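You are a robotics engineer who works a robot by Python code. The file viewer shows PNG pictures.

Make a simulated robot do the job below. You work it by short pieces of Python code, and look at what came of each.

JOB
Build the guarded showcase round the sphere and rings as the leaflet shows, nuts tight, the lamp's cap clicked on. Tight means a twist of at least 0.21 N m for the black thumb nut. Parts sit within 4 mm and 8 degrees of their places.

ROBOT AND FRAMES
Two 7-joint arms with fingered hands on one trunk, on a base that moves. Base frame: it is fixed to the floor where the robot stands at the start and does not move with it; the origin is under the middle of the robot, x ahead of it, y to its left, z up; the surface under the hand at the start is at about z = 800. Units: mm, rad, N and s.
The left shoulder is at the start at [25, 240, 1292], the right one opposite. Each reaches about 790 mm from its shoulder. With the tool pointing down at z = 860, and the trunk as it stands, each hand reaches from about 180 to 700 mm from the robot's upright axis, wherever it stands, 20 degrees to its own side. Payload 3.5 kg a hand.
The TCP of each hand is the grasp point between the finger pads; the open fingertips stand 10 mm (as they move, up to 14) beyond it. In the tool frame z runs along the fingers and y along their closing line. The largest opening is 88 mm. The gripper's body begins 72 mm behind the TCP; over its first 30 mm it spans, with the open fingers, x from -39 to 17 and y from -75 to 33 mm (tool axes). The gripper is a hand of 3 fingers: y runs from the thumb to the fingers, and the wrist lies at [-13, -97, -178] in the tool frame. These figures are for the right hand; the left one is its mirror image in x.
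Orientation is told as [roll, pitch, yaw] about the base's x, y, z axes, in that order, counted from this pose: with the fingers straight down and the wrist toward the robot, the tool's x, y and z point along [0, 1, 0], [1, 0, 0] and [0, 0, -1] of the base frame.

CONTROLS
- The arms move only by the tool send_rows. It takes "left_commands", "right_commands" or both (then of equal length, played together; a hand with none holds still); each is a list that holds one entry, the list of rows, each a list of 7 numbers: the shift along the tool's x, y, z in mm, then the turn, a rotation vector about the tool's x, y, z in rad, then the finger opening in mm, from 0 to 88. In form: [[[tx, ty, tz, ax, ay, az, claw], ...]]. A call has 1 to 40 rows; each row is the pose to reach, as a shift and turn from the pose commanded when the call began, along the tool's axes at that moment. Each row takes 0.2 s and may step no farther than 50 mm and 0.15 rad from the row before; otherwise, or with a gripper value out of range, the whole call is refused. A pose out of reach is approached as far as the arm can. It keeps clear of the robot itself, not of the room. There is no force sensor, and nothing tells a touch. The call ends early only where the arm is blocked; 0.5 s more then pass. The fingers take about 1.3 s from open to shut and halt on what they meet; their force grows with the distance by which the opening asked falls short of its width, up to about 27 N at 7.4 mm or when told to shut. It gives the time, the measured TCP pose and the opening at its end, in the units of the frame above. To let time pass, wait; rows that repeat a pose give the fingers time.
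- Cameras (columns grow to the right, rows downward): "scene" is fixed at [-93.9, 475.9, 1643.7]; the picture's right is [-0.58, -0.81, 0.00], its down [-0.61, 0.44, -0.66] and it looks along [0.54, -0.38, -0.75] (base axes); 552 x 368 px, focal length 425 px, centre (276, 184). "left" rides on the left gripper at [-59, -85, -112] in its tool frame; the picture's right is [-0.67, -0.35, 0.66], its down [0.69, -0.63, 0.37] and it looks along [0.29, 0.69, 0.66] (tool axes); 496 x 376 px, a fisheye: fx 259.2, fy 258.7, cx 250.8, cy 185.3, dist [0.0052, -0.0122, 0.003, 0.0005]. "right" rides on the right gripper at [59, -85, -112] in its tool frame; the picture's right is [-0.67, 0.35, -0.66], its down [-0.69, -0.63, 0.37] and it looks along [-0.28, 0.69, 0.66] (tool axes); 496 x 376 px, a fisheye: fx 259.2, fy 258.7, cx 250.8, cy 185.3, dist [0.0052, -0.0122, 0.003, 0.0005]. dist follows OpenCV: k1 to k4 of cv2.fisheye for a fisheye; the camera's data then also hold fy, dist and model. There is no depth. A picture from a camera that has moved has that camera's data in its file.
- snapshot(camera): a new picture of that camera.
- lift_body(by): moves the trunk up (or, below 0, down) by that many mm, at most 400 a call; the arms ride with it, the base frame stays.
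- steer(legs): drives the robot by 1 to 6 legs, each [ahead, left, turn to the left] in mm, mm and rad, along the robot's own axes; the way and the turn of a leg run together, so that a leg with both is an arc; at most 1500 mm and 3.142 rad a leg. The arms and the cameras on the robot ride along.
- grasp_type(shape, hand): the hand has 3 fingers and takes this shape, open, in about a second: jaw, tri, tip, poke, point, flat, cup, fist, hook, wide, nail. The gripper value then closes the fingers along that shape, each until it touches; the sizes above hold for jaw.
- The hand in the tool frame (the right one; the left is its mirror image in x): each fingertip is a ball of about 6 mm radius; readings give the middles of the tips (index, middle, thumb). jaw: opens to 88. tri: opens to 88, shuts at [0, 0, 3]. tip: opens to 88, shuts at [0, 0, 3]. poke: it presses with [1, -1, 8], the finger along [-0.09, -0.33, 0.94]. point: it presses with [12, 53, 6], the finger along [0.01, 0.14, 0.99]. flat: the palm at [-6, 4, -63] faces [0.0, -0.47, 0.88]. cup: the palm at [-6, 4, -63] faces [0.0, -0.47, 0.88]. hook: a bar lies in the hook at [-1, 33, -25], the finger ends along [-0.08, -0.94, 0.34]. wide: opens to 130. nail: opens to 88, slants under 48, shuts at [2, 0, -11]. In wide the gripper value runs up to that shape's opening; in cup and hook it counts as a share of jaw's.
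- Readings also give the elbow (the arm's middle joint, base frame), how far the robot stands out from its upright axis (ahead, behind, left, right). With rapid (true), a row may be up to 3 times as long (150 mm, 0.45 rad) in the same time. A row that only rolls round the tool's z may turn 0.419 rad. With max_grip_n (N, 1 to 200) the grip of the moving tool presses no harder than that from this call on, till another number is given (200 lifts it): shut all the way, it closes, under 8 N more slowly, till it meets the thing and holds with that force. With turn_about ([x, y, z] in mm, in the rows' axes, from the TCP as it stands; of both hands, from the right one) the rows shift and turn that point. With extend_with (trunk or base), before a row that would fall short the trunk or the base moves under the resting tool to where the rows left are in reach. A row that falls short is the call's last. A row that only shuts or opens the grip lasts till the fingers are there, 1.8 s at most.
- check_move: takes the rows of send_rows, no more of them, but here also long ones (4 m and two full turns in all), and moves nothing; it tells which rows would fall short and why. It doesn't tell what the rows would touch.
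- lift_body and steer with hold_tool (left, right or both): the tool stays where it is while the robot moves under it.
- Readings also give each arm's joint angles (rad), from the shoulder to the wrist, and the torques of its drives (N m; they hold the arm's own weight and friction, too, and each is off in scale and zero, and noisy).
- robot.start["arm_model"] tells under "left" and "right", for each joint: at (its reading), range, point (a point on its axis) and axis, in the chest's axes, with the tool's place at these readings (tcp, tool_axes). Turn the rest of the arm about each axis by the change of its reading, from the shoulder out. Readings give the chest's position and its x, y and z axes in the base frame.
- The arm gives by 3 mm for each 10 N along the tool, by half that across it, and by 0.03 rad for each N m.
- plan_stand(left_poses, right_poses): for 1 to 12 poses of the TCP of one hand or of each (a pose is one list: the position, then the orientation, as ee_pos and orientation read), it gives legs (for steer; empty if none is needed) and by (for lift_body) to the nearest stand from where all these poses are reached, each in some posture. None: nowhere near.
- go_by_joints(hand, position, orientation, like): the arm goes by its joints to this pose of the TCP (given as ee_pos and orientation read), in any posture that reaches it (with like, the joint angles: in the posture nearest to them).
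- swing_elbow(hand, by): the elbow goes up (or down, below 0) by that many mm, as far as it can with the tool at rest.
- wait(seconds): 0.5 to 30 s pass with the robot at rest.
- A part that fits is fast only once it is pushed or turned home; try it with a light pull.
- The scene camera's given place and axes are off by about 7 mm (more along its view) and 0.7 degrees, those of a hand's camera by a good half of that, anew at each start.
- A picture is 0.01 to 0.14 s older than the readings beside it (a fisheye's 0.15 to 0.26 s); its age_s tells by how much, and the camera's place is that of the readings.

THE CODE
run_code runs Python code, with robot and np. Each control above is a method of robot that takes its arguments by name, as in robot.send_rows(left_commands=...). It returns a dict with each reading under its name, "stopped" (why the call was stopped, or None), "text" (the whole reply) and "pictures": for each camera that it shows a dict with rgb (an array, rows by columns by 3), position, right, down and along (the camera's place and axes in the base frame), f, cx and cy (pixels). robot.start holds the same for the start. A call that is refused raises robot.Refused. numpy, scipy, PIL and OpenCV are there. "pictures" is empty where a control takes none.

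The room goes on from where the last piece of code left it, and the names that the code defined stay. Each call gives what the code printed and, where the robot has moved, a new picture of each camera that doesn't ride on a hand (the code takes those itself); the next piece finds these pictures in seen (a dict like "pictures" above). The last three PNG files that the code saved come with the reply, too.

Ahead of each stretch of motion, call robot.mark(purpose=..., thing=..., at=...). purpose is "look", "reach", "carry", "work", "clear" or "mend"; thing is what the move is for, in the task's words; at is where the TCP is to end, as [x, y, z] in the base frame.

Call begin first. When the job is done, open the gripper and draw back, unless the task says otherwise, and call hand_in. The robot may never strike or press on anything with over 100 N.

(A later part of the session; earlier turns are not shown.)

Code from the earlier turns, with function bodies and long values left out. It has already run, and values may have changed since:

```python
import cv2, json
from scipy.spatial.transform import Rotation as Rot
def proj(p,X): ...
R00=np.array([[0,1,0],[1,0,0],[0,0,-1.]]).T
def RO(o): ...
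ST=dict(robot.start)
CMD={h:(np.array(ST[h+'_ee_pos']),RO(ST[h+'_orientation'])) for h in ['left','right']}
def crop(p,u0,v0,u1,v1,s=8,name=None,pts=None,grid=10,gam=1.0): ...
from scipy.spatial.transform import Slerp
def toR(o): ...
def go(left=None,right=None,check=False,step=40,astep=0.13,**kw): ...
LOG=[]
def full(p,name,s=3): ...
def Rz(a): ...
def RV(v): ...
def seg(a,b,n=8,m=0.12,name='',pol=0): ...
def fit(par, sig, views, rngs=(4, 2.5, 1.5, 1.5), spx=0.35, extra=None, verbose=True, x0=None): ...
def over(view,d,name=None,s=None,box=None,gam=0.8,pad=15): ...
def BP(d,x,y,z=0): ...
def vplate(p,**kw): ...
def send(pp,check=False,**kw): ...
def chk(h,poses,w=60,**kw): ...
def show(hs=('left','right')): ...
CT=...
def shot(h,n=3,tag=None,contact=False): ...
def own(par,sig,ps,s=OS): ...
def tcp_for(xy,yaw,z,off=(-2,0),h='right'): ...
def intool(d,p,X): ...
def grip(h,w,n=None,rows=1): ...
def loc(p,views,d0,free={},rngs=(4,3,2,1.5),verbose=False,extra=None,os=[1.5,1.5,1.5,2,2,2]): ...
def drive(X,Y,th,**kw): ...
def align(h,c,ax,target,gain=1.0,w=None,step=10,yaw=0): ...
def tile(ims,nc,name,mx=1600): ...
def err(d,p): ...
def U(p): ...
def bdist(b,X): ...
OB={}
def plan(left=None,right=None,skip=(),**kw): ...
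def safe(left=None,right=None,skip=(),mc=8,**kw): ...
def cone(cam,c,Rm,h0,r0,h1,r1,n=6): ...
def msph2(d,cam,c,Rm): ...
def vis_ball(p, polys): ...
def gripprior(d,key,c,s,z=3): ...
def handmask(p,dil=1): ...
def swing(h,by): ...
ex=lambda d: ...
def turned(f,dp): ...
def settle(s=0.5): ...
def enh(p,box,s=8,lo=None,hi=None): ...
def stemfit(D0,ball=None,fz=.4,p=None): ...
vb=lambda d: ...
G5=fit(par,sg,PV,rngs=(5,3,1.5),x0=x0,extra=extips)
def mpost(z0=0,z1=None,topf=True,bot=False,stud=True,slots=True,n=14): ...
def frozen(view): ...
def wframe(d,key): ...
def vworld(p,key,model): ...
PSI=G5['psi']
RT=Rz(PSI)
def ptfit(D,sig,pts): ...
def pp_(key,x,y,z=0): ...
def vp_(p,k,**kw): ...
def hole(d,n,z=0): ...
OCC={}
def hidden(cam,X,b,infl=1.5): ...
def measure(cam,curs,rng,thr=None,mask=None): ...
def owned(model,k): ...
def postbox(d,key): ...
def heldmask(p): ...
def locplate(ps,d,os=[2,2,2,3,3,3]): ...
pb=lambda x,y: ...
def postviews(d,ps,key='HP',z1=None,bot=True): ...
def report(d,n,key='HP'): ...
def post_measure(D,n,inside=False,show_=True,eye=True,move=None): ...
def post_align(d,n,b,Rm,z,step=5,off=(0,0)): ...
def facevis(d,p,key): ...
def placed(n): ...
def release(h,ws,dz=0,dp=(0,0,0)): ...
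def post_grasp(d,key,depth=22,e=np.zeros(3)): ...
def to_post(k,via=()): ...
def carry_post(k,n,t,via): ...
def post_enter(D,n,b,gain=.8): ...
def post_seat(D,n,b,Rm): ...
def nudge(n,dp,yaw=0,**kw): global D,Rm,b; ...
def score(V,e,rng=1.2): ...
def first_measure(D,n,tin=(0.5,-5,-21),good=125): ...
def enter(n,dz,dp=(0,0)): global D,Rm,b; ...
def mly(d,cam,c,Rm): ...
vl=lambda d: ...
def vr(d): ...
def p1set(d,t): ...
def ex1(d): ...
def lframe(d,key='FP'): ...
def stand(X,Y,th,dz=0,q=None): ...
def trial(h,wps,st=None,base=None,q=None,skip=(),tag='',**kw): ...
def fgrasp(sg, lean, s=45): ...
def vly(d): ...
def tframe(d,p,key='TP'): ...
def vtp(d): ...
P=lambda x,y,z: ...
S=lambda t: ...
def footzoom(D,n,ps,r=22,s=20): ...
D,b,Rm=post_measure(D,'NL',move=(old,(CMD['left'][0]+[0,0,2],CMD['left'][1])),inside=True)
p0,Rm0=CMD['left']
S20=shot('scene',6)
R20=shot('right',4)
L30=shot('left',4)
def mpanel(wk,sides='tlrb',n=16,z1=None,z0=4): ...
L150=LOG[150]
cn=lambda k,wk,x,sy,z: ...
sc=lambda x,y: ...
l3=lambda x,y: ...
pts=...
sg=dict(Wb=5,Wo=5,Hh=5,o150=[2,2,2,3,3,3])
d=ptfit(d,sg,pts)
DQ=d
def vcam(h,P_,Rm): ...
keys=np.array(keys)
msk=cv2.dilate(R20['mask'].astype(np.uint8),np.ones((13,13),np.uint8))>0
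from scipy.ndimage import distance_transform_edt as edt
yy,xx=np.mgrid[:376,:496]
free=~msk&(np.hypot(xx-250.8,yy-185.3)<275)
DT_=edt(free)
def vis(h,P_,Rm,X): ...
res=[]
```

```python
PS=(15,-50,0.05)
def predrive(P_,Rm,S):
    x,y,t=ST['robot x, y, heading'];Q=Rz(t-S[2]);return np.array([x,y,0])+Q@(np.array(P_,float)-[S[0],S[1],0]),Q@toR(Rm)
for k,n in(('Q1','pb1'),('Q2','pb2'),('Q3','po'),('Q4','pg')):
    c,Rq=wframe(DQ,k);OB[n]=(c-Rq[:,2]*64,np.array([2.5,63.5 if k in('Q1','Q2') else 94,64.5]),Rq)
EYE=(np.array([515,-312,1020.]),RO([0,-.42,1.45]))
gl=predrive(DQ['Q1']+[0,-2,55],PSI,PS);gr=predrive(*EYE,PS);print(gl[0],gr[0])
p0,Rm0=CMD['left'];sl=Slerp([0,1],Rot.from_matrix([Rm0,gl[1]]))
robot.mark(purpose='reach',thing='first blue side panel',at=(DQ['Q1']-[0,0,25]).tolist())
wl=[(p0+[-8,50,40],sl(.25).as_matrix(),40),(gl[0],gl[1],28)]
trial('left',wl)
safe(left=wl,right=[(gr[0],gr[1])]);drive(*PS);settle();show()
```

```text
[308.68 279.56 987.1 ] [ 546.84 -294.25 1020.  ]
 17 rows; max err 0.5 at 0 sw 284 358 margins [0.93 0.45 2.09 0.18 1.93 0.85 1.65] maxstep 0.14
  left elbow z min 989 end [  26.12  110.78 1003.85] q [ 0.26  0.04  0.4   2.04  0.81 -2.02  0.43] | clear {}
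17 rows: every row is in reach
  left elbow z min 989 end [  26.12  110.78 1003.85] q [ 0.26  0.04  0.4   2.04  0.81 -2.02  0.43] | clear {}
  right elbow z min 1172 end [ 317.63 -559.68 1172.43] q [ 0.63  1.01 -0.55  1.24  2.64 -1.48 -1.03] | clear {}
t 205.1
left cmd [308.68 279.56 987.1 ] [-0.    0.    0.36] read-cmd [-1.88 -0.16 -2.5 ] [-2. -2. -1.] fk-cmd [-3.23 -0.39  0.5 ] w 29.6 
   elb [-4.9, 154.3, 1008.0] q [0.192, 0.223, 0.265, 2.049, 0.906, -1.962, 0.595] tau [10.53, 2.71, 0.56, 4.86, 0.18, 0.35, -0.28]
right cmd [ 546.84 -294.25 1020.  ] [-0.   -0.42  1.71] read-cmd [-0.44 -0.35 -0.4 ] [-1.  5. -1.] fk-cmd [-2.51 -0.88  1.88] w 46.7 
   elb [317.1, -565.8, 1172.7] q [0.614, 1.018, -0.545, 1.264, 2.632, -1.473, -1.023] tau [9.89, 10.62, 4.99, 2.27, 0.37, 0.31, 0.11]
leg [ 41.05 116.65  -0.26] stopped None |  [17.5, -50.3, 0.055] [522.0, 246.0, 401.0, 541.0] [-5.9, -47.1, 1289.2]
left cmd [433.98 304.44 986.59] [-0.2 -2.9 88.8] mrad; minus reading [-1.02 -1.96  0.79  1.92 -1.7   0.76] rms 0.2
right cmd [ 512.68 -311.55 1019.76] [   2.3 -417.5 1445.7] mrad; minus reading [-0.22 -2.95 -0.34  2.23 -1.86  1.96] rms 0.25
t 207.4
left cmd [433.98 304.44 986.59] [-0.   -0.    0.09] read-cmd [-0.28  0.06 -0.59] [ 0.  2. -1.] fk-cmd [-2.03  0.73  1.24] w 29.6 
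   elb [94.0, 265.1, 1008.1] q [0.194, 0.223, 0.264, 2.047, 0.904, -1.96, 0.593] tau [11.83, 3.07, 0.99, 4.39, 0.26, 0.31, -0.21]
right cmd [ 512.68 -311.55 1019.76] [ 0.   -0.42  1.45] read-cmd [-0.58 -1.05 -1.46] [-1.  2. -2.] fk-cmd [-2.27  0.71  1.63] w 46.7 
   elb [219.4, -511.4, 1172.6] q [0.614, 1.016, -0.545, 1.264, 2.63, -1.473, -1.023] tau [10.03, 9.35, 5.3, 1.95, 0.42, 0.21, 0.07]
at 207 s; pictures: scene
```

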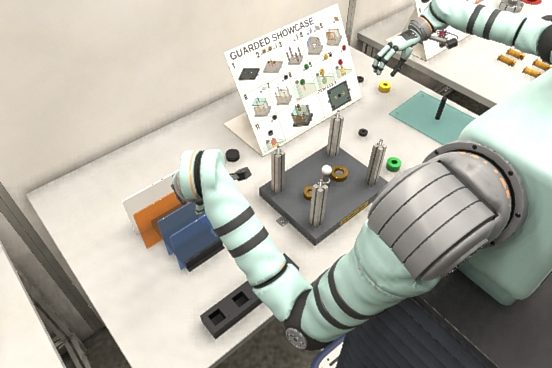

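```python
L31=shot('left',5);R21=shot('right',6);S21=shot('scene',6);handmask(L31);handmask(R21);full(L31,'a.png');full(R21,'b.png')
```

```text
at 207 s; pictures: a.png, b.png
```

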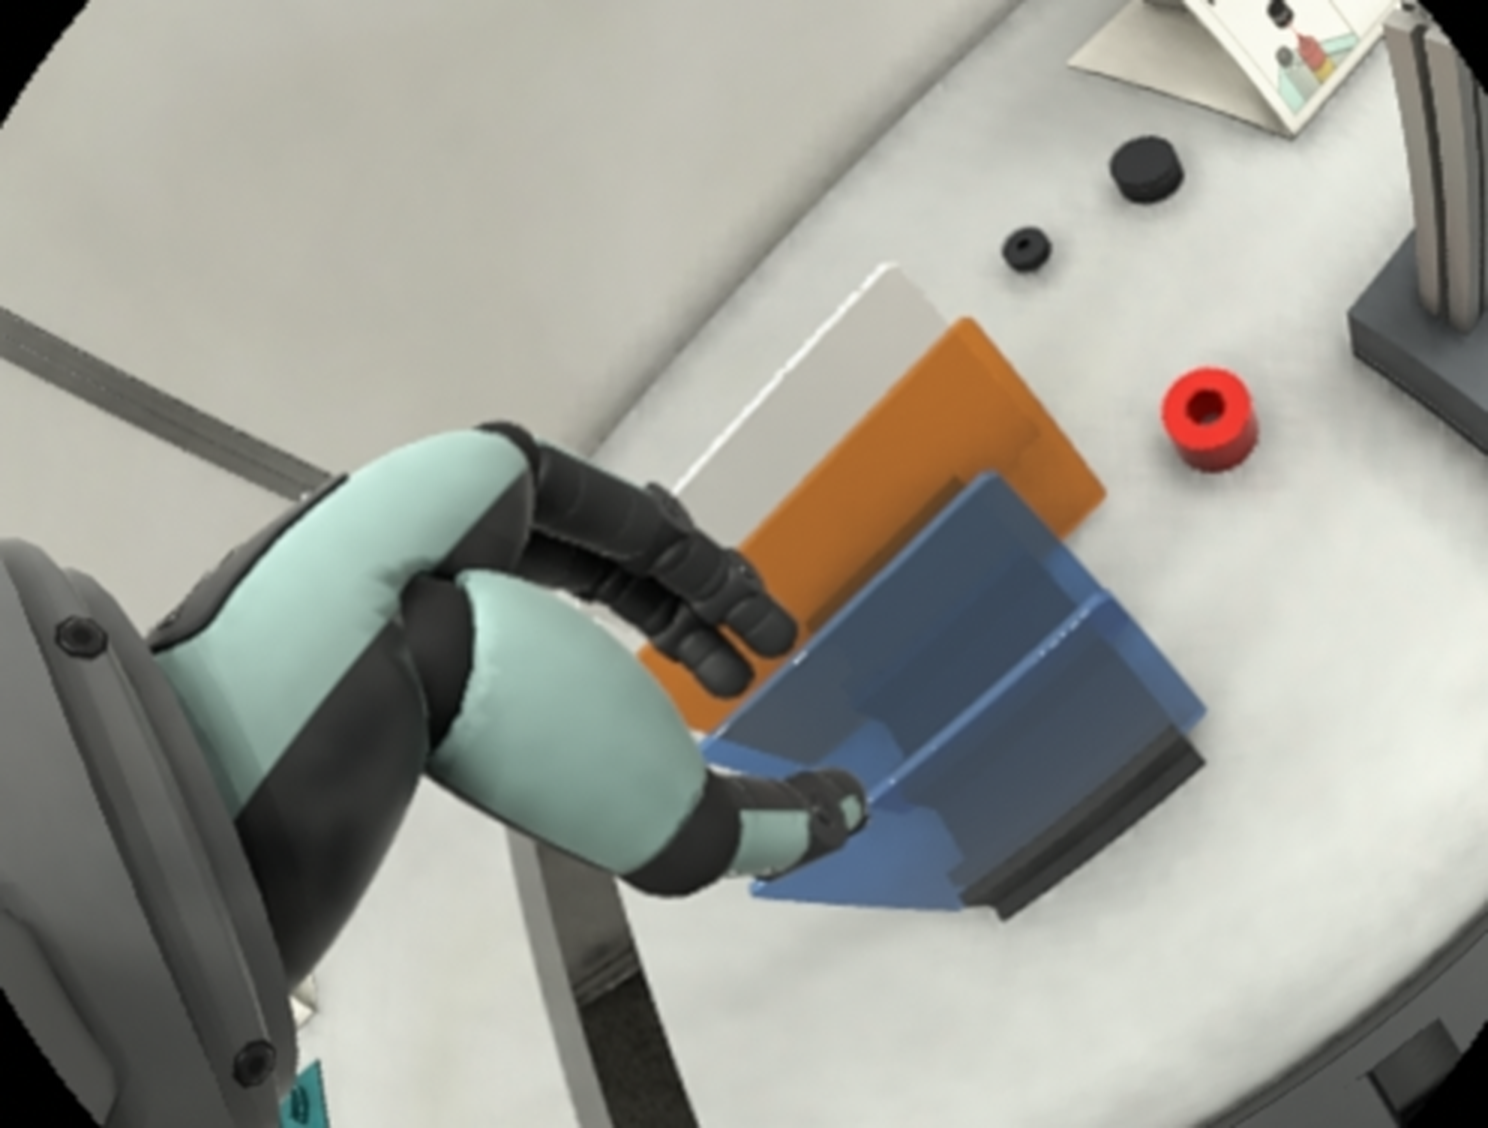

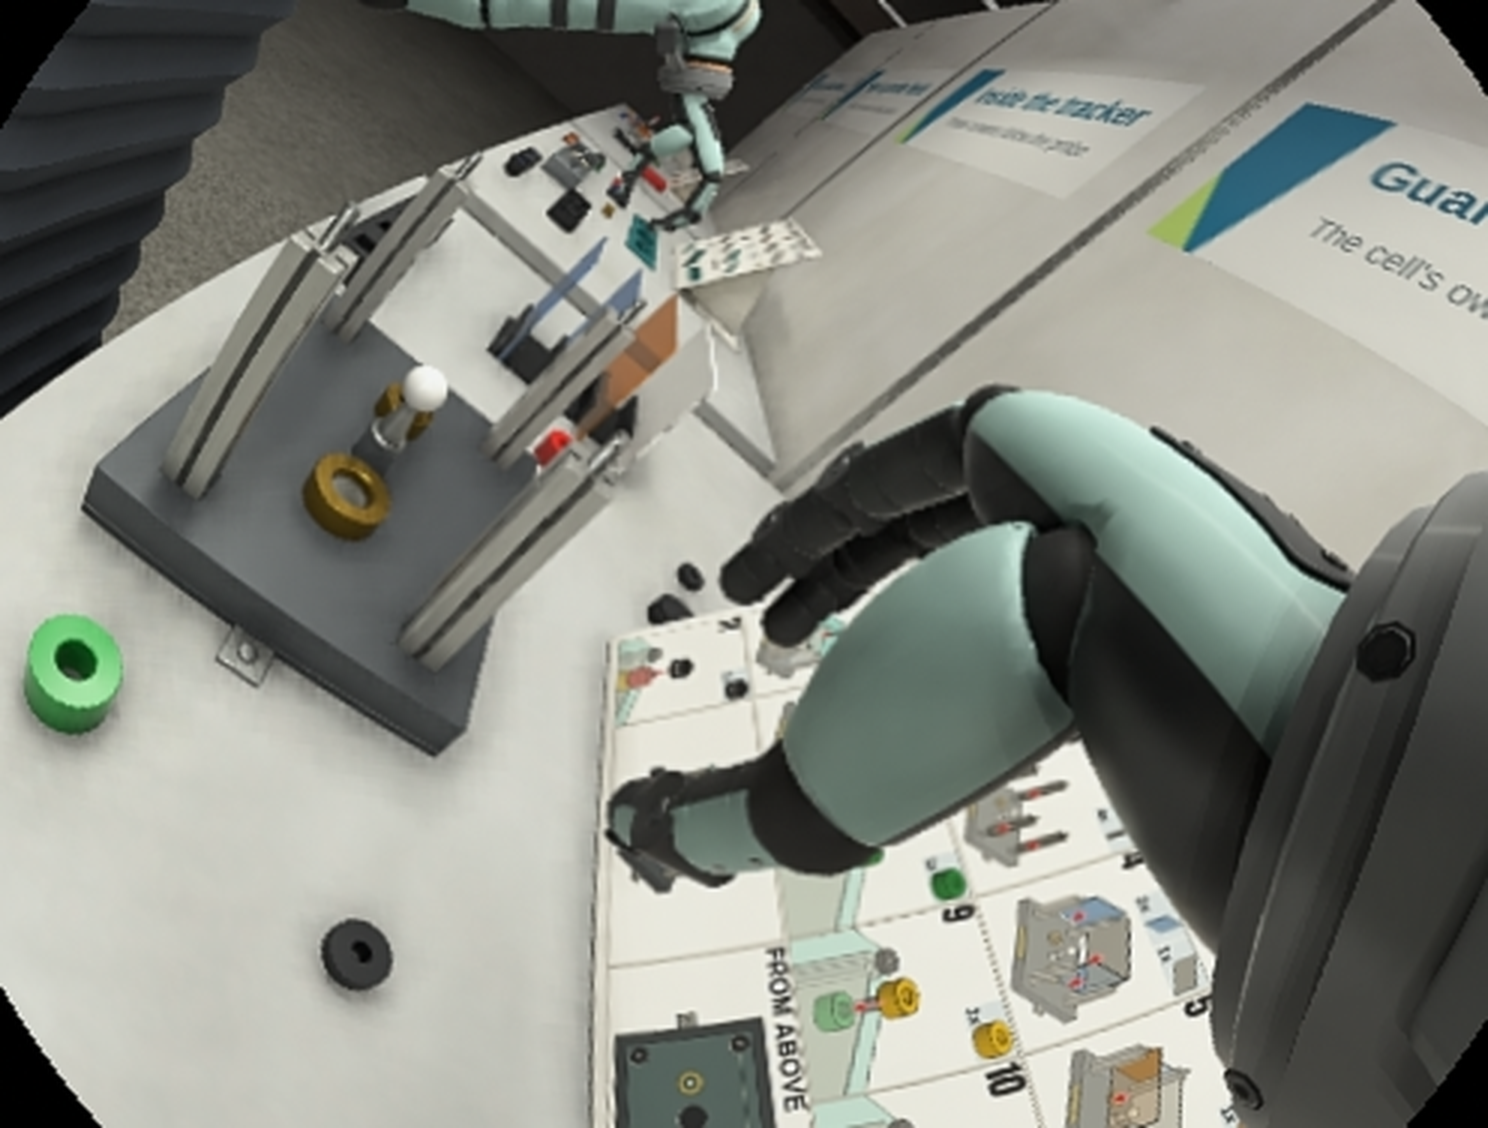

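```python
NS=('FR','NR','FL','NL');d=dict(DQ)
for n in NS:d['T'+n]=hole(d,n,130);d['T'+n+'_a']=np.zeros(3)
OCC.pop('HP',None);print(OCC.keys());handmask(L30)
d=locplate([R21,S21,L30],d)
def pviews(d,p,ns=NS,z1=124,stud=True):
    V=[]
    for n in ns:
        key='T'+n;vs=facevis(d,p,key)
        def m(d,cam,c,Rm,vs=vs,n=n):
            e=dict(d);e['_vis']={cam['id']:vs};o=mpost(z1=z1,stud=stud,n=12)(e,cam,c,Rm)
            for c_ in o:c_.own='post'+n
            return o
        V.append(vworld(p,key,m))
    return V
ps=[R21,R20,S21,L30];V=sum([pviews(d,p) for p in ps],[])+[vplate(p,pegs='',centre=False,holes=()) for p in ps]
def exposts(d):
    o=[]
    for n in NS:
        c,Rm=wframe(d,'T'+n);o+=list((c-Rm[:,2]*142-hole(d,n,-12))[:2]/.3)
    return np.array(o)
x0=dict(d);s={'T'+n:[1.5,1.5,2] for n in NS};s.update({'T'+n+'_a':[10,10,15] for n in NS});own(d,s,ps,[2,2,2,3,3,3])
d=fit(d,s,V,rngs=(2,1.5,1.2),extra=exposts,x0=x0)
for n in NS:print(n,RT.T@(d['T'+n]-hole(d,n)))
DP=d
def multi(V):
    return lambda d:(V[0](d)[0],sum([v(d)[1] for v in V],[]))
tile([over(multi(pviews(d,p)),d) for p in(R21,S21)],2,'a.png')
```

```text
dict_keys(['sphere', 'postFR', 'postNR', 'postFL', 'postNL'])
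n/med px [(65, 0.18), (64, 0.11), (68, 0.15), (65, 0.21), (72, 0.14), (63, 0.09), (65, 0.24), (18, 0.15), (90, 0.24), (93, 0.2), (90, 0.2), (94, 0.26), (28, 0.26), (85, 0.25), (72, 0.2), (47, 0.16), (42, 0.05), (42, 0.03), (64, 0.07), (54, 0.11)]
  TFR [ 497.21 -142.24  959.6 ] ± [0.19 0.24 0.21]
  TNR [ 357.74 -154.65  958.91] ± [0.2  0.24 0.17]
  TFL [479.33  57.7  959.36] ± [0.21 0.16 0.18]
  TNL [339.82  44.56 958.74] ± [0.23 0.2  0.25]
  TFR_a [ 6.7  -1.34 -8.93] ± [2.28 1.48 6.55]
  TNR_a [ 3.12 -1.2  22.52] ± [2.21 1.62 5.31]
  TFL_a [ 2.4   1.14 10.57] ± [1.58 1.74 7.44]
  TNL_a [2.71 1.26 1.05] ± [1.59 1.98 4.64]
  o189 [-1.45 -1.26  0.68 -0.33 -3.29 -0.9 ] ± [0.5  0.27 0.43 0.96 1.12 0.96]
  o186 [-0.53 -1.19  0.08 -0.2  -1.35 -1.08] ± [0.51 0.29 0.44 0.99 1.16 0.95]
  o190 [ 0.91 -0.03 -0.06  0.21  0.2  -1.05] ± [1.05 0.98 1.11 1.06 1.16 0.86]
  o187 [-1.39  0.11 -0.87  1.88 -1.83  2.82] ± [0.21 0.25 0.47 0.89 1.29 0.83]
FR [ -0.42  -1.08 130.49]
NR [ -0.24  -0.66 129.8 ]
FL [  0.09  -0.34 130.25]
NL [  0.17  -0.64 129.63]
at 207 s; pictures: a.png
```

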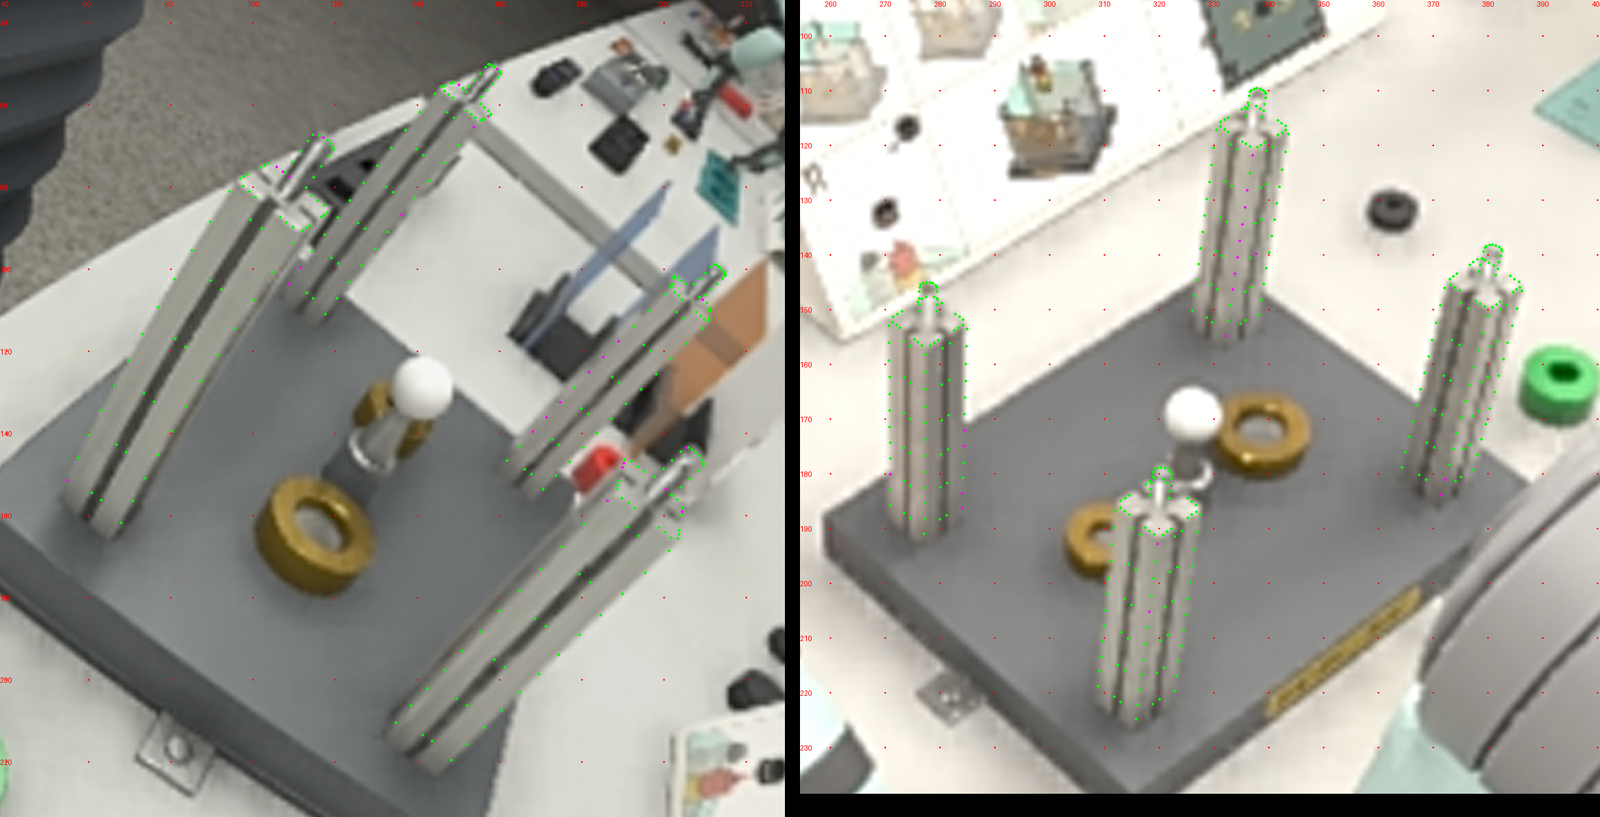

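```python
d=dict(DP);d['o%d'%L31['id']]=np.zeros(6)
cn3=lambda *a:cn(*a)
d=ptfit(d,{'o%d'%L31['id']:[3,3,2,3,3,6]},[(L31,l3(750,892),cn('Q1','Wb',0,1,0)),(L31,l3(1104,590),cn('Q1','Wb',0,-1,0)),(L31,l3(1209,712),cn('Q1','Wb',0,-1,1)),(L31,l3(992,467),cn('Q2','Wb',0,-1,0)),(L31,l3(968,313),cn('Q3','Wo',0,-1,0)),(L31,l3(1108,494),cn('Q3','Wo',0,-1,1)),(L31,l3(892,259),cn('Q4','Wo',0,-1,0))])
print(d['o%d'%L31['id']])
QW=dict(Q1='Wb',Q2='Wb',Q3='Wo',Q4='Wo')
def qv(p,k,sides,**kw):return vworld(p,k,mpanel(QW[k],sides,**kw))
def bcorner(p,k,sg):
    def m(d,cam,c,Rm):
        w,h,t=d[QW[k]]/2,d['Hh'],d['Tt']/2;return [seg(c+Rm@[-t,sg*(w-2),-h],c+Rm@[-t,sg*(w-11),-h],5)]
    return vworld(p,k,m)
V=[qv(L31,'Q1','tlr'),qv(L31,'Q2','tlr',z1=70),qv(L31,'Q3','tr'),qv(L31,'Q4','t'),bcorner(L31,'Q1',-1),bcorner(L31,'Q3',-1),
   qv(L150,'Q1','tlr'),qv(L150,'Q2','tlr',z1=40),qv(L150,'Q3','tlr',z1=100),qv(L150,'Q4','t'),bcorner(L150,'Q1',-1),bcorner(L150,'Q1',1),
   qv(S20,'Q1','tlr'),qv(S20,'Q2','tlr'),qv(S20,'Q3','tlr'),qv(S20,'Q4','t'),bcorner(S20,'Q1',-1),bcorner(S20,'Q1',1),bcorner(S20,'Q3',1),
   qv(R21,'Q1','tlr',z1=90),qv(R21,'Q2','tl',z1=30),qv(R21,'Q3','tr')]
x0=dict(d);s=dict(Wb=3,Wo=3,Hh=3,Tt=1);s.update({k:4 for k in QW});s.update({k+'_a':[10,40,15] for k in QW});own(d,s,[L31,L150],[3,3,2,3,3,5])
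d=fit(d,s,V,rngs=(2,1.5,1.2),x0=x0);DQ=d
tile([over(multi(V[:6]),d),over(multi(V[12:19]),d)],2,'a.png')
```

```text
pt resid [-1.1 -0.3  1.   0.1 -0.2 -0.7  0.3  0.5  0.2  0.3 -0.2 -0.6 -0.5  0.3]
[-0.61 -0.31  2.17  1.89 -3.76 -1.26]
n/med px [(42, 0.09), (29, 0.04), (25, 0.06), (11, 0.13), (5, 0.16), (5, 0.1), (46, 0.07), (35, 0.04), (48, 0.06), (16, 0.05), (5, 0.07), (5, 0.06), (45, 0.28), (41, 0.18), (48, 0.12), (16, 0.11), (5, 0.12), (5, 0.05), (5, 0.02), (48, 0.1), (32, 0.1), (30, 0.09)]
  Wb 125.9 ± 0.27
  Wo 185.64 ± 0.29
  Hh 125.59 ± 0.52
  Tt 3.38 ± 0.34
  Q1 [434.36 306.76 931.23] ± [0.2  0.2  0.37]
  Q2 [483.99 311.25 933.08] ± [0.26 0.18 0.39]
  Q3 [533.08 315.74 933.33] ± [0.35 0.18 0.41]
  Q4 [575.57 319.15 936.85] ± [0.68 3.98 0.55]
  Q1_a [-3.53 22.22 -3.18] ± [1.93 2.58 2.09]
  Q2_a [-4.2  19.74 -5.37] ± [2.53 9.26 3.54]
  Q3_a [-1.59 19.86  0.8 ] ± [2.07 3.5  2.84]
  Q4_a [-2.38 37.81 -3.11] ± [ 4.89 38.02  6.6 ]
  o188 [-1.24  0.78  1.61  1.04 -3.85 -1.87] ± [0.42 0.6  0.39 1.82 1.71 1.93]
  o150 [-0.17  1.98  2.86  1.54  4.81 -0.13] ± [0.61 0.71 0.69 1.75 2.15 1.89]
at 207 s; pictures: a.png
```

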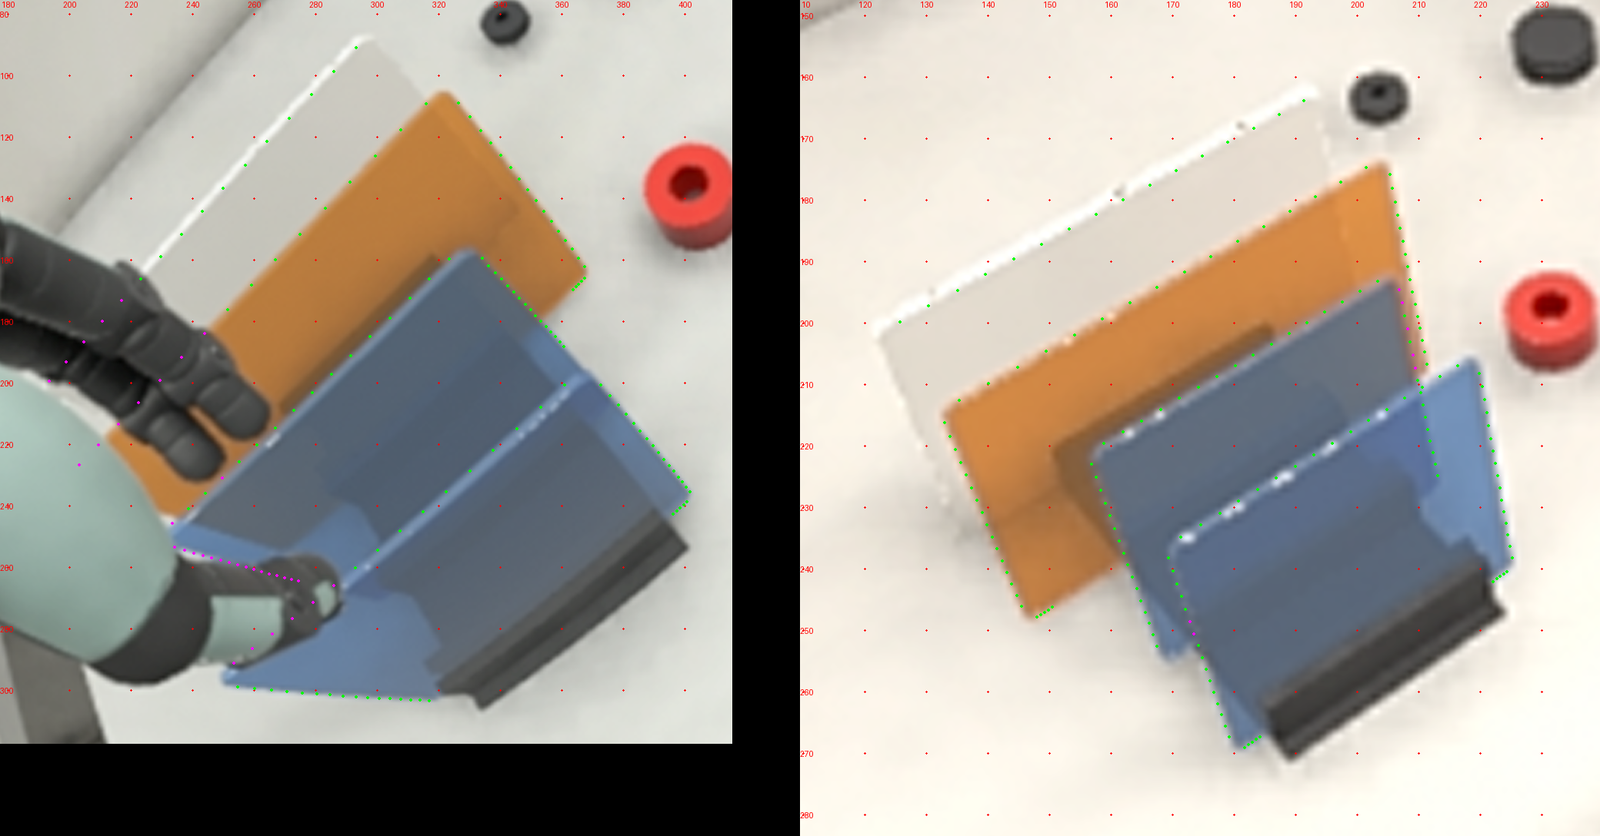

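```python
DQ['Q4']=np.array([583.5,320.2,933.]);DQ['Q4_a']=np.array([-2,25,0.]);DQ['Q1']=DQ['Q1']+[0.3,0,1.3];DQ['Hh']=127.;DQ['Tt']=3.2
EL=err(DQ,L31)*[1,1,.5];print(EL)
def panel_grasp(d,k,depth=25,e=EL):
    c,Rq=wframe(d,k);Rt=Rq@R00;return c-Rq[:,2]*depth-Rt@[1.5,-.5,0]-e,Rt
g,Rt=panel_grasp(DQ,'Q1')
robot.mark(purpose='reach',thing='first blue side panel',at=g.tolist())
safe(left=[(g-Rt[:,2]*45,Rt,26,25),(g,Rt,26,20)],skip=('pb1',),mc=3);settle()
def in_fingers(k,sides='tlr'):
    p=shot('left',4);handmask(p);d=dict(DQ);v=qv(p,k,sides);V=[v,bcorner(p,k,-1)]
    d=loc(p,V,d,os=[2,2,1.5,3,3,5],rngs=(4,3,2,1.5));t=intool(d,p,d[k]);print('top in tool',t);over(multi(V),d,'a.png');return t
t=in_fingers('Q1')
```

```text
[-1.59  1.05  0.79]
5 rows: every row is in reach
  left elbow z min 1001 end [  71.92  264.85 1000.73] q [ 0.11  0.22  0.19  1.86  0.73 -1.61  0.43] | clear {'pb2': (23, 'knuckle', 4)}
t 208.8
left cmd [436.32 304.16 906.73] [-0.    0.02  0.09] read-cmd [ 0.68 -1.46 -0.13] [ 3. -1.  2.] fk-cmd [-1.28  0.23  1.74] w 25.1 
   elb [71.7, 261.6, 1000.2] q [0.105, 0.225, 0.183, 1.868, 0.733, -1.614, 0.44] tau [9.82, 2.94, 1.34, 5.27, 0.25, 0.36, -0.25]
top in tool [  1.27  -1.97 -25.12]
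at 209 s; pictures: scene, a.png
```

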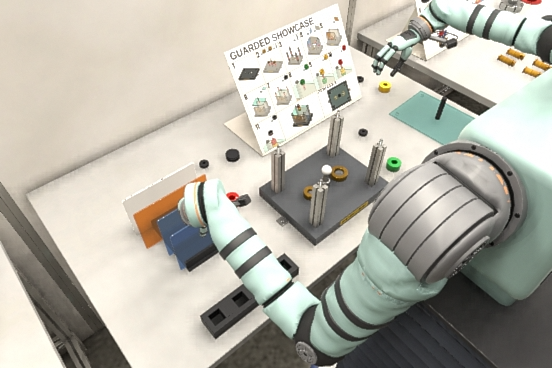

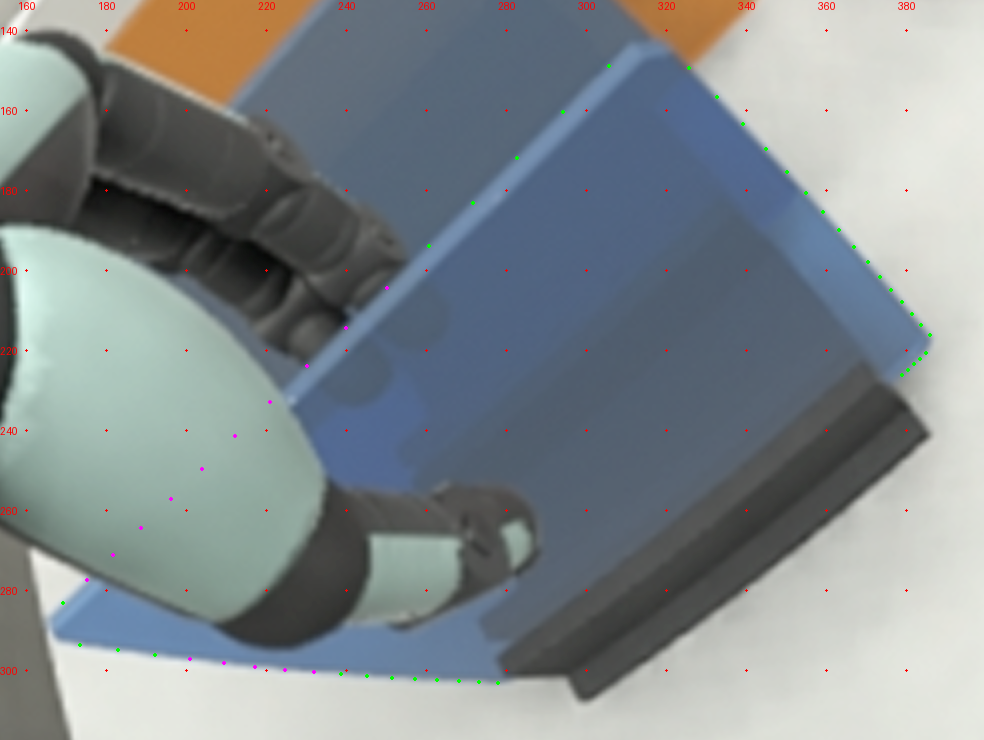

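```python
def slotline(d,n1,n2):
    a_,b_=d['T'+n1],d['T'+n2];c=(a_+b_)/2;e=(b_-a_);return c,np.arctan2(e[1],e[0])
p0,Rm0=CMD['left']
send({'left':[(p0+Rm0@[0,-1,0],Rm0,14.)]},max_grip_n=10);grip('left',0,10)
p0,Rm0=CMD['left'];OB.pop('pb1')
cS,yS=slotline(DP,'NR','FR');print(cS,yS-PSI);yawS=yS-np.pi/2
g=tcp_for(cS[:2],yawS,959+29+102,off=(-1.3,-1),h='left')
robot.mark(purpose='carry',thing='first blue side panel',at=[g[0],g[1],932])
wps=[(p0-Rm0[:,2]*40,Rm0,0,16),((425,295,1010),PSI,0,35),((415,245,1070),PSI-.15),((415,60,1098),PSI-1.0),((425,-90,1098),yawS+.1),(g,yawS,0,30)]
safe(left=wps,mc=5);settle();print(ST['left_fingertips'])
pl=shot('left',4);pr=shot('right',4);full(pl,'a.png');full(pr,'b.png')
```

```text
grip left 0.7 [[-3.8, 5.4, 2.9], [9.2, 6.4, 2.8], [0.8, -5.8, 2.4]]
[ 427.48 -148.45  959.25] -0.0030099280681530755
20 rows: every row is in reach
  left elbow z min 1001 end [ 221.49   54.61 1101.82] q [ 0.81 -0.39 -0.15  1.51  1.33 -2.37  0.15] | clear {'pb2': (30, 'knuckle', 0)}
t 215.9
left cmd [ 426.27 -149.56 1090.  ] [ 0.    0.   -1.48] read-cmd [ 1.53 -2.54 -1.1 ] [1. 6. 0.] fk-cmd [-0.49 -2.44  1.02] w 0.0 
   elb [306.7, 184.1, 1162.6] q [1.086, 0.178, -0.763, 1.541, 1.658, -1.667, 0.23] tau [19.07, 0.79, 4.55, 2.73, 0.28, 0.41, -0.17]
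[[-3.8, 5.4, 2.9], [9.2, 6.4, 2.8], [1.6, -4.7, 2.3]]
at 216 s; pictures: scene, a.png, b.png
```

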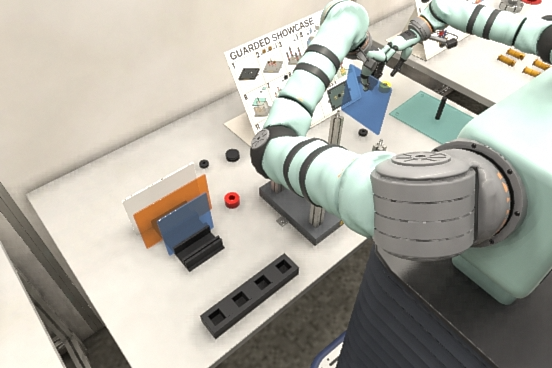

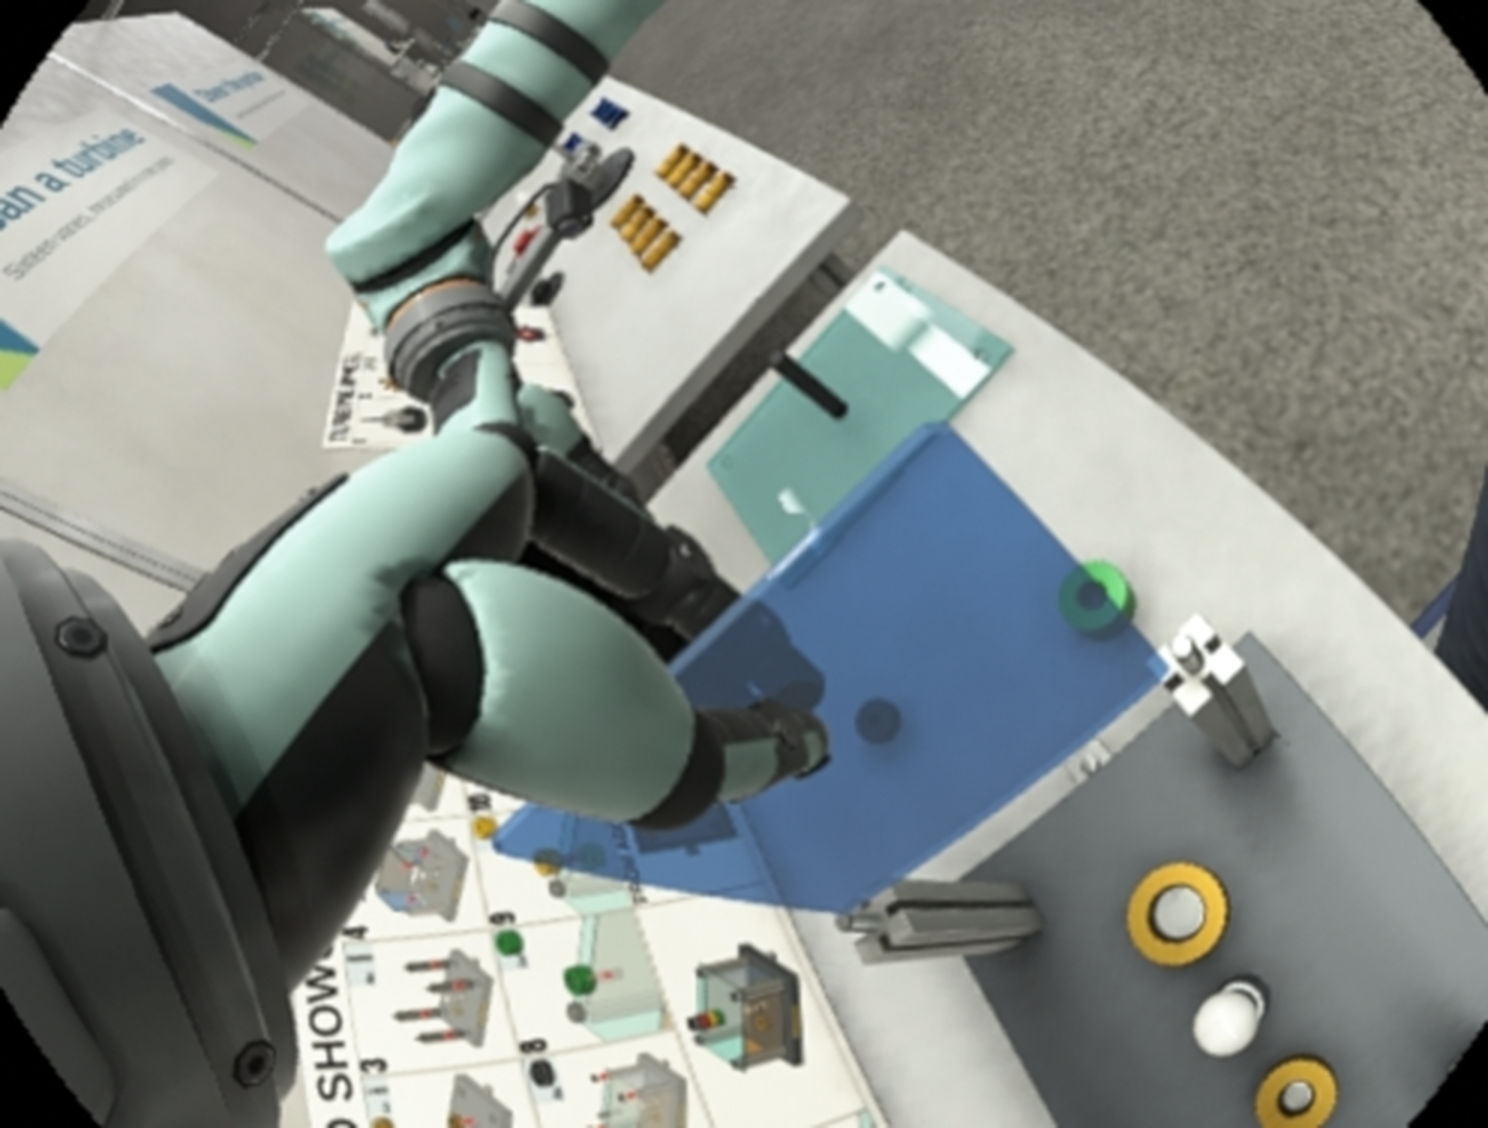

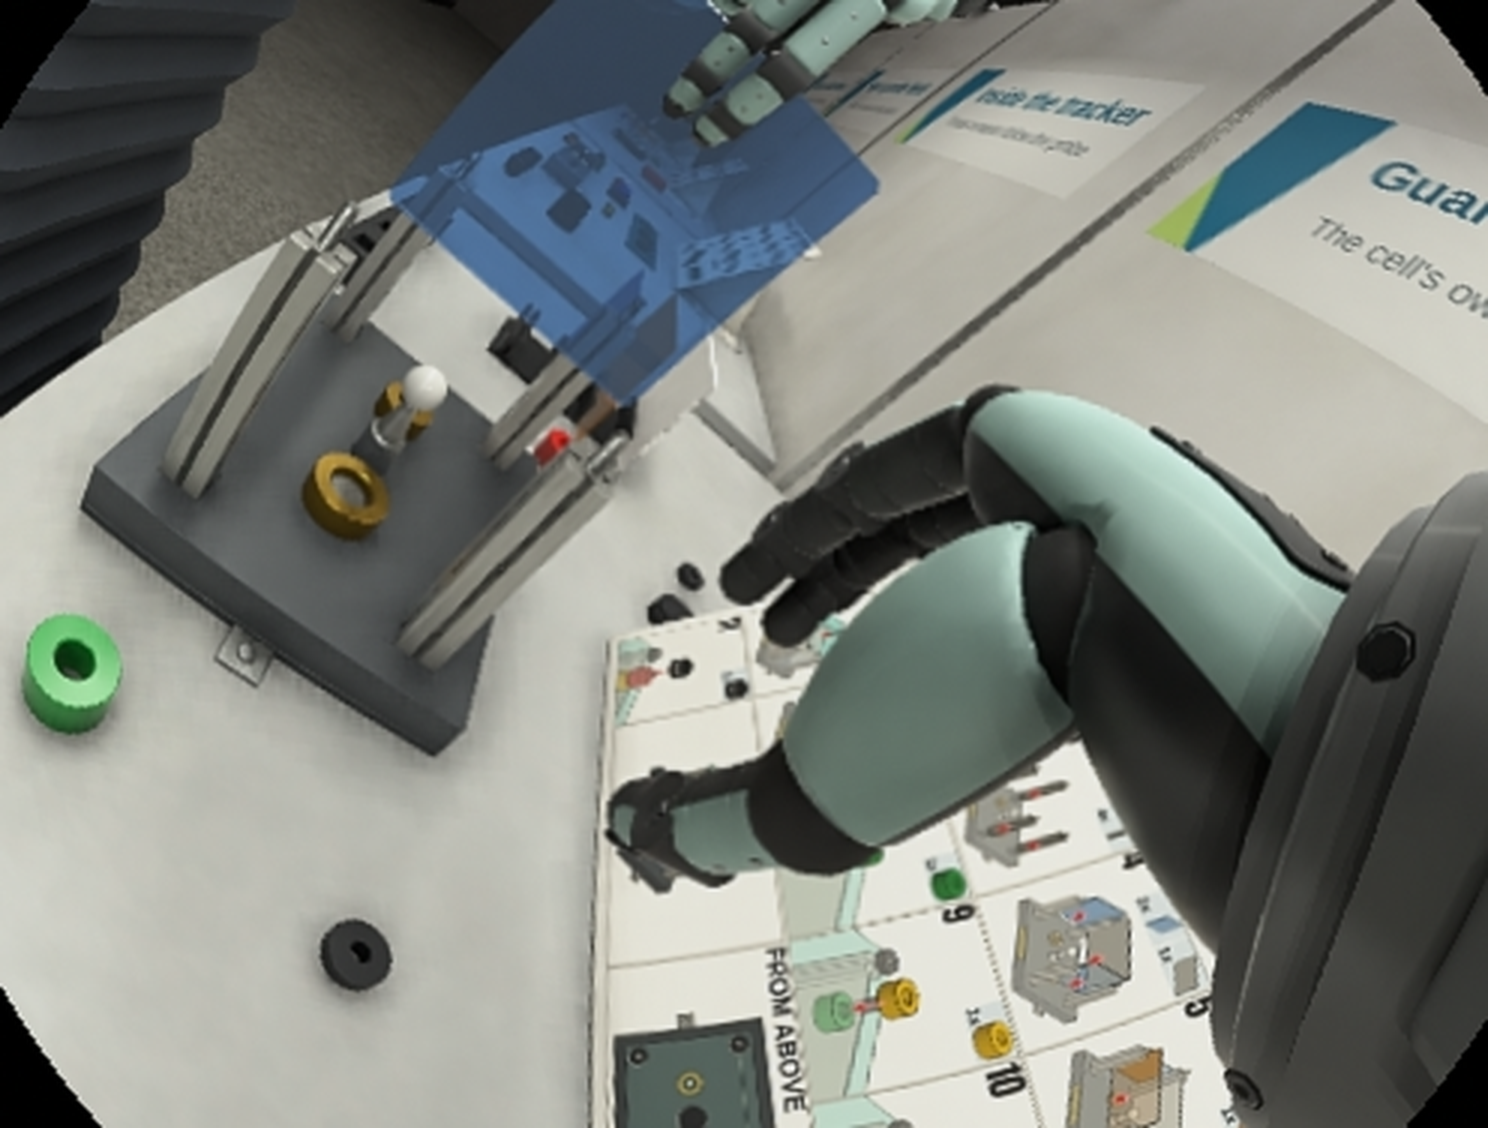

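```python
def locposts(ps,d,os=[2,2,2,3,3,3],ns=NS):
    for p in ps:
        d=loc(p,[vplate(p,pegs='',centre=False,holes=())],d,os=os,rngs=(6,3,1.5))
        k='o%d'%p['id'];x0=dict(d);e=dict(d);e[k]=np.zeros(6)
        d=fit(e,{k:os},pviews(d,p,ns)+[vplate(p,pegs='',centre=False,holes=())],rngs=(2,1.2),verbose=False,x0=x0)
    return d
def panel_report(d,wk,n1,n2,key='HQ'):
    c,Rq=wframe(d,key);cS,yS=slotline(d,n1,n2);F=Rz(yS);bm=c-Rq[:,2]*d['Hh'];out=[]
    sg=np.sign(Rq[:,1]@F[:,0])
    for n,s_ in((n1,-1),(n2,1)):
        q=bm+Rq[:,1]*sg*s_*d[wk]/2;o=F.T@(q-cS);o[0]-=s_*d[wk]/2;o[2]=q[2]-d['T'+n][2];out.append(o);print(' corner',n,'(along,across,up)',np.round(o,2))
    print(' tilt (along,across)',np.round(F.T@Rq[:,2]*1000)[:2],'yaw err',round((out[1][1]-out[0][1])/d[wk]*1000,1),'top z',round(c[2],1));return bm,Rq,out
def panel_measure(d,wk,n1,n2,move=None,ps=None,sides=('tlrb','tlrb'),z1=None,rngs=(4,2.5),free={},show_=True,contact=False,extraV=None):
    if ps is None:
        pl=shot('left',4,contact=contact);handmask(pl,2);pr=shot('right',4);handmask(pr);ps=[pl,pr]
    pl=ps[0];d=dict(d)
    if move is not None:
        (pa,Ra),(pb_,Rb)=move;c,Rq=wframe(d,'HQ');Q=Rb@Ra.T;d['HQ']=pb_+Q@(c-pa);Rn=Q@Rq
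        rv=np.cross([0,0,1.],Rn[:,2]);d['HQ_a']=np.r_[rv[:2],Rot.from_matrix(RV(rv).T@Rn@RT.T).as_rotvec()[2]]*1000
    d=locposts(ps,d);d['_c']=np.array(d['HQ'])
    V=[vworld(p,'HQ',mpanel(wk,s_,z1=z1,z0=6)) for p,s_ in zip(ps,sides)]
    d=fit(d,dict(HQ=3,HQ_a=[30,30,30]),V,rngs=rngs,verbose=False)
    x0=dict(d);s=dict(HQ=2,HQ_a=[30,30,30],**free);own(d,s,ps,[2,2,2,3,3,3])
    VP=sum([pviews(x0,p) for p in ps],[])+[vplate(p,pegs='',centre=False,holes=()) for p in ps]
    d=fit(d,s,V+VP,rngs=(1.5,1.2),x0=x0,verbose=False);nn=[]
    for v in V:
        cam,cs=v(d);M=measure(cam,cs,1.2,mask=LOG[cam['id']].get('mask'));r=((M['uv']-M['q'])*M['n']).sum(1)[M['ok']];nn.append((len(r),round(float(np.median(abs(r))),2)))
    print('edges',nn,'err',err(d,pl),'top in tool',intool(d,pl,d['HQ']),{k:round(float(d[k]),2) for k in free})
    bm,Rq,out=panel_report(d,wk,n1,n2)
    if show_:tile([over(multi([v]+pviews(d,p,(n1,n2))),d,pad=6) for v,p in zip(V,ps)],2,'a.png')
    d['_ps']=ps;return d,bm,Rq,out
handmask(pl,2);handmask(pr);d=dict(DQ);d['HQ']=pl['P']+pl['Rm']@[1.3,-1,-25];d['HQ_a']=np.array([0,0,-1571.]);d=locposts([pl,pr],d)
d=ptfit(d,dict(HQ=5,HQ_a=50),[(pl,l3(936,415),cn('HQ','Wb',0,-1,0)),(pl,l3(484,848),cn('HQ','Wb',0,1,0)),(pl,l3(1171,672),cn('HQ','Wb',-1,-1,1)),(pr,l3(384,193),cn('HQ','Wb',0,-1,1)),(pr,l3(624,408),cn('HQ','Wb',0,1,1)),(pr,l3(886,184),cn('HQ','Wb',0,1,0))])
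E,bm,Rq,out=panel_measure(d,'Wb','NR','FR',ps=[pl,pr],free=dict(Hh=2,Wb=1,Tt=.3))
```

```text
pt resid [ 0.3  0.1  0.1 -0.2 -0.  -0.8  1.  -0.1  1.3 -0.4 -1.1  1. ]
edges [(51, 0.08), (57, 0.11)] err [-0.68 -2.16  0.1 ] top in tool [  1.62   2.56 -26.37] {'Hh': 127.88, 'Wb': 125.61, 'Tt': 3.01}
 corner NR (along,across,up) [-0.28  5.57 30.02]
 corner FR (along,across,up) [-0.39  0.39 29.21]
 tilt (along,across) [ -2. -70.] yaw err -41.2 top z 1116.4
at 216 s; pictures: a.png
```

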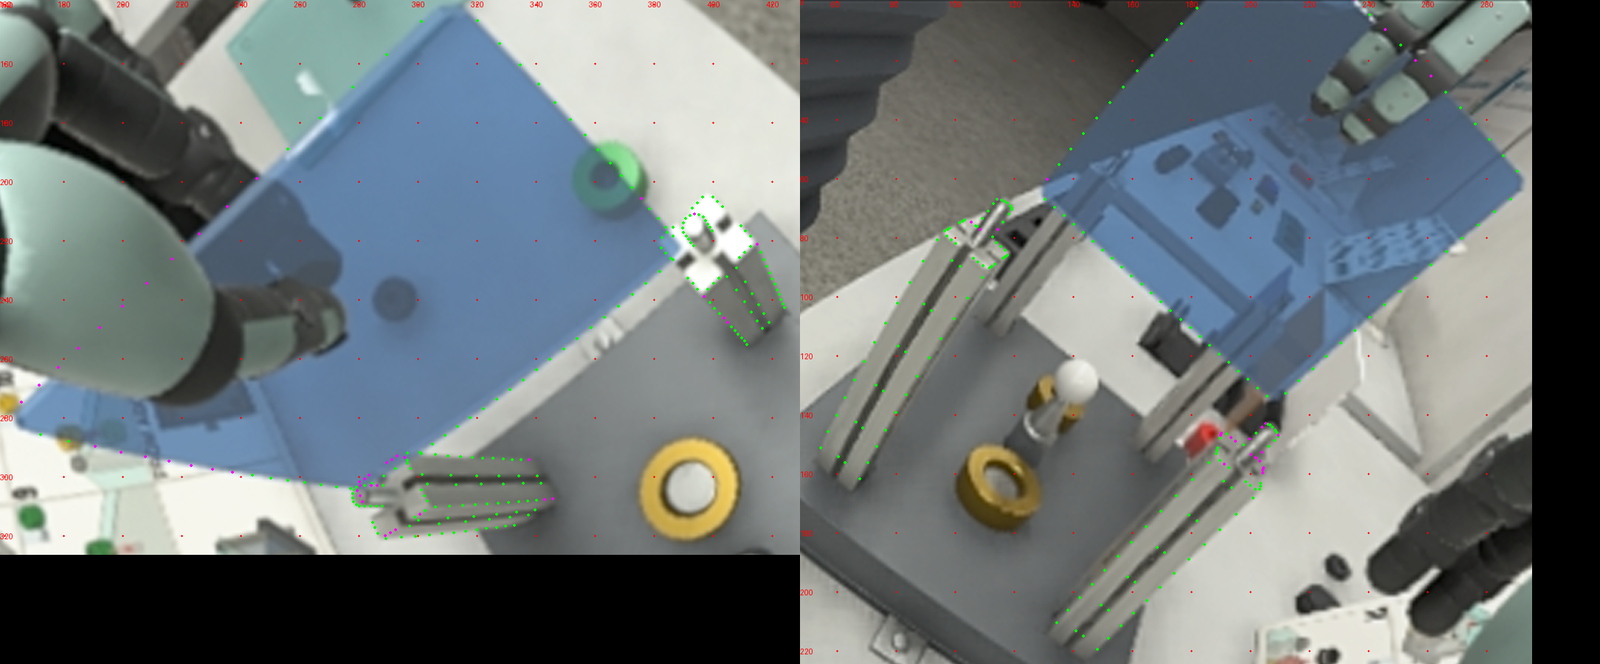

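```python
def panel_align(d,bm,Rq,out,wk,n1,n2,up,off=(0,0),step=8,via=None):
    cS,yS=slotline(d,n1,n2);yaw=-(out[1][1]-out[0][1])/d[wk];old=CMD['left'];tg=cS+Rz(yS)@[off[0],off[1],up]
    a=align('left',bm,Rq[:,2],tg,yaw=yaw,step=step);w=[a]
    if via is not None:w=[(a[0]+[0,0,via-up],a[1],a[2],step),a]
    go(left=w);settle();return old,CMD['left']
mv=panel_align(E,bm,Rq,out,'Wb','NR','FR',2.2,via=21)
E,bm,Rq,out=panel_measure(E,'Wb','NR','FR',move=mv,free=dict(Hh=.5,Wb=.5))
```

```text
t 218.0
left cmd [ 426.46 -145.49 1062.62] [-0.   -0.07 -1.44] read-cmd [ 1.64 -1.21 -2.02] [ 1. -0. -5.] fk-cmd [ 0.41 -0.53  0.86] w 0.0 
   elb [295.7, 207.3, 1143.5] q [1.0, 0.227, -0.799, 1.588, 1.571, -1.51, 0.164] tau [19.84, 0.06, 4.85, 3.38, 0.31, 0.42, -0.21]
edges [(51, 0.08), (65, 0.1)] err [ 0.34 -0.52  0.05] top in tool [  1.61   2.67 -26.12] {'Hh': 127.81, 'Wb': 125.45}
 corner NR (along,across,up) [1.14 2.02 2.22]
 corner FR (along,across,up) [1.14 1.52 1.44]
 tilt (along,across) [ 1. -3.] yaw err -4.0 top z 1088.9
at 219 s; pictures: scene, a.png
```

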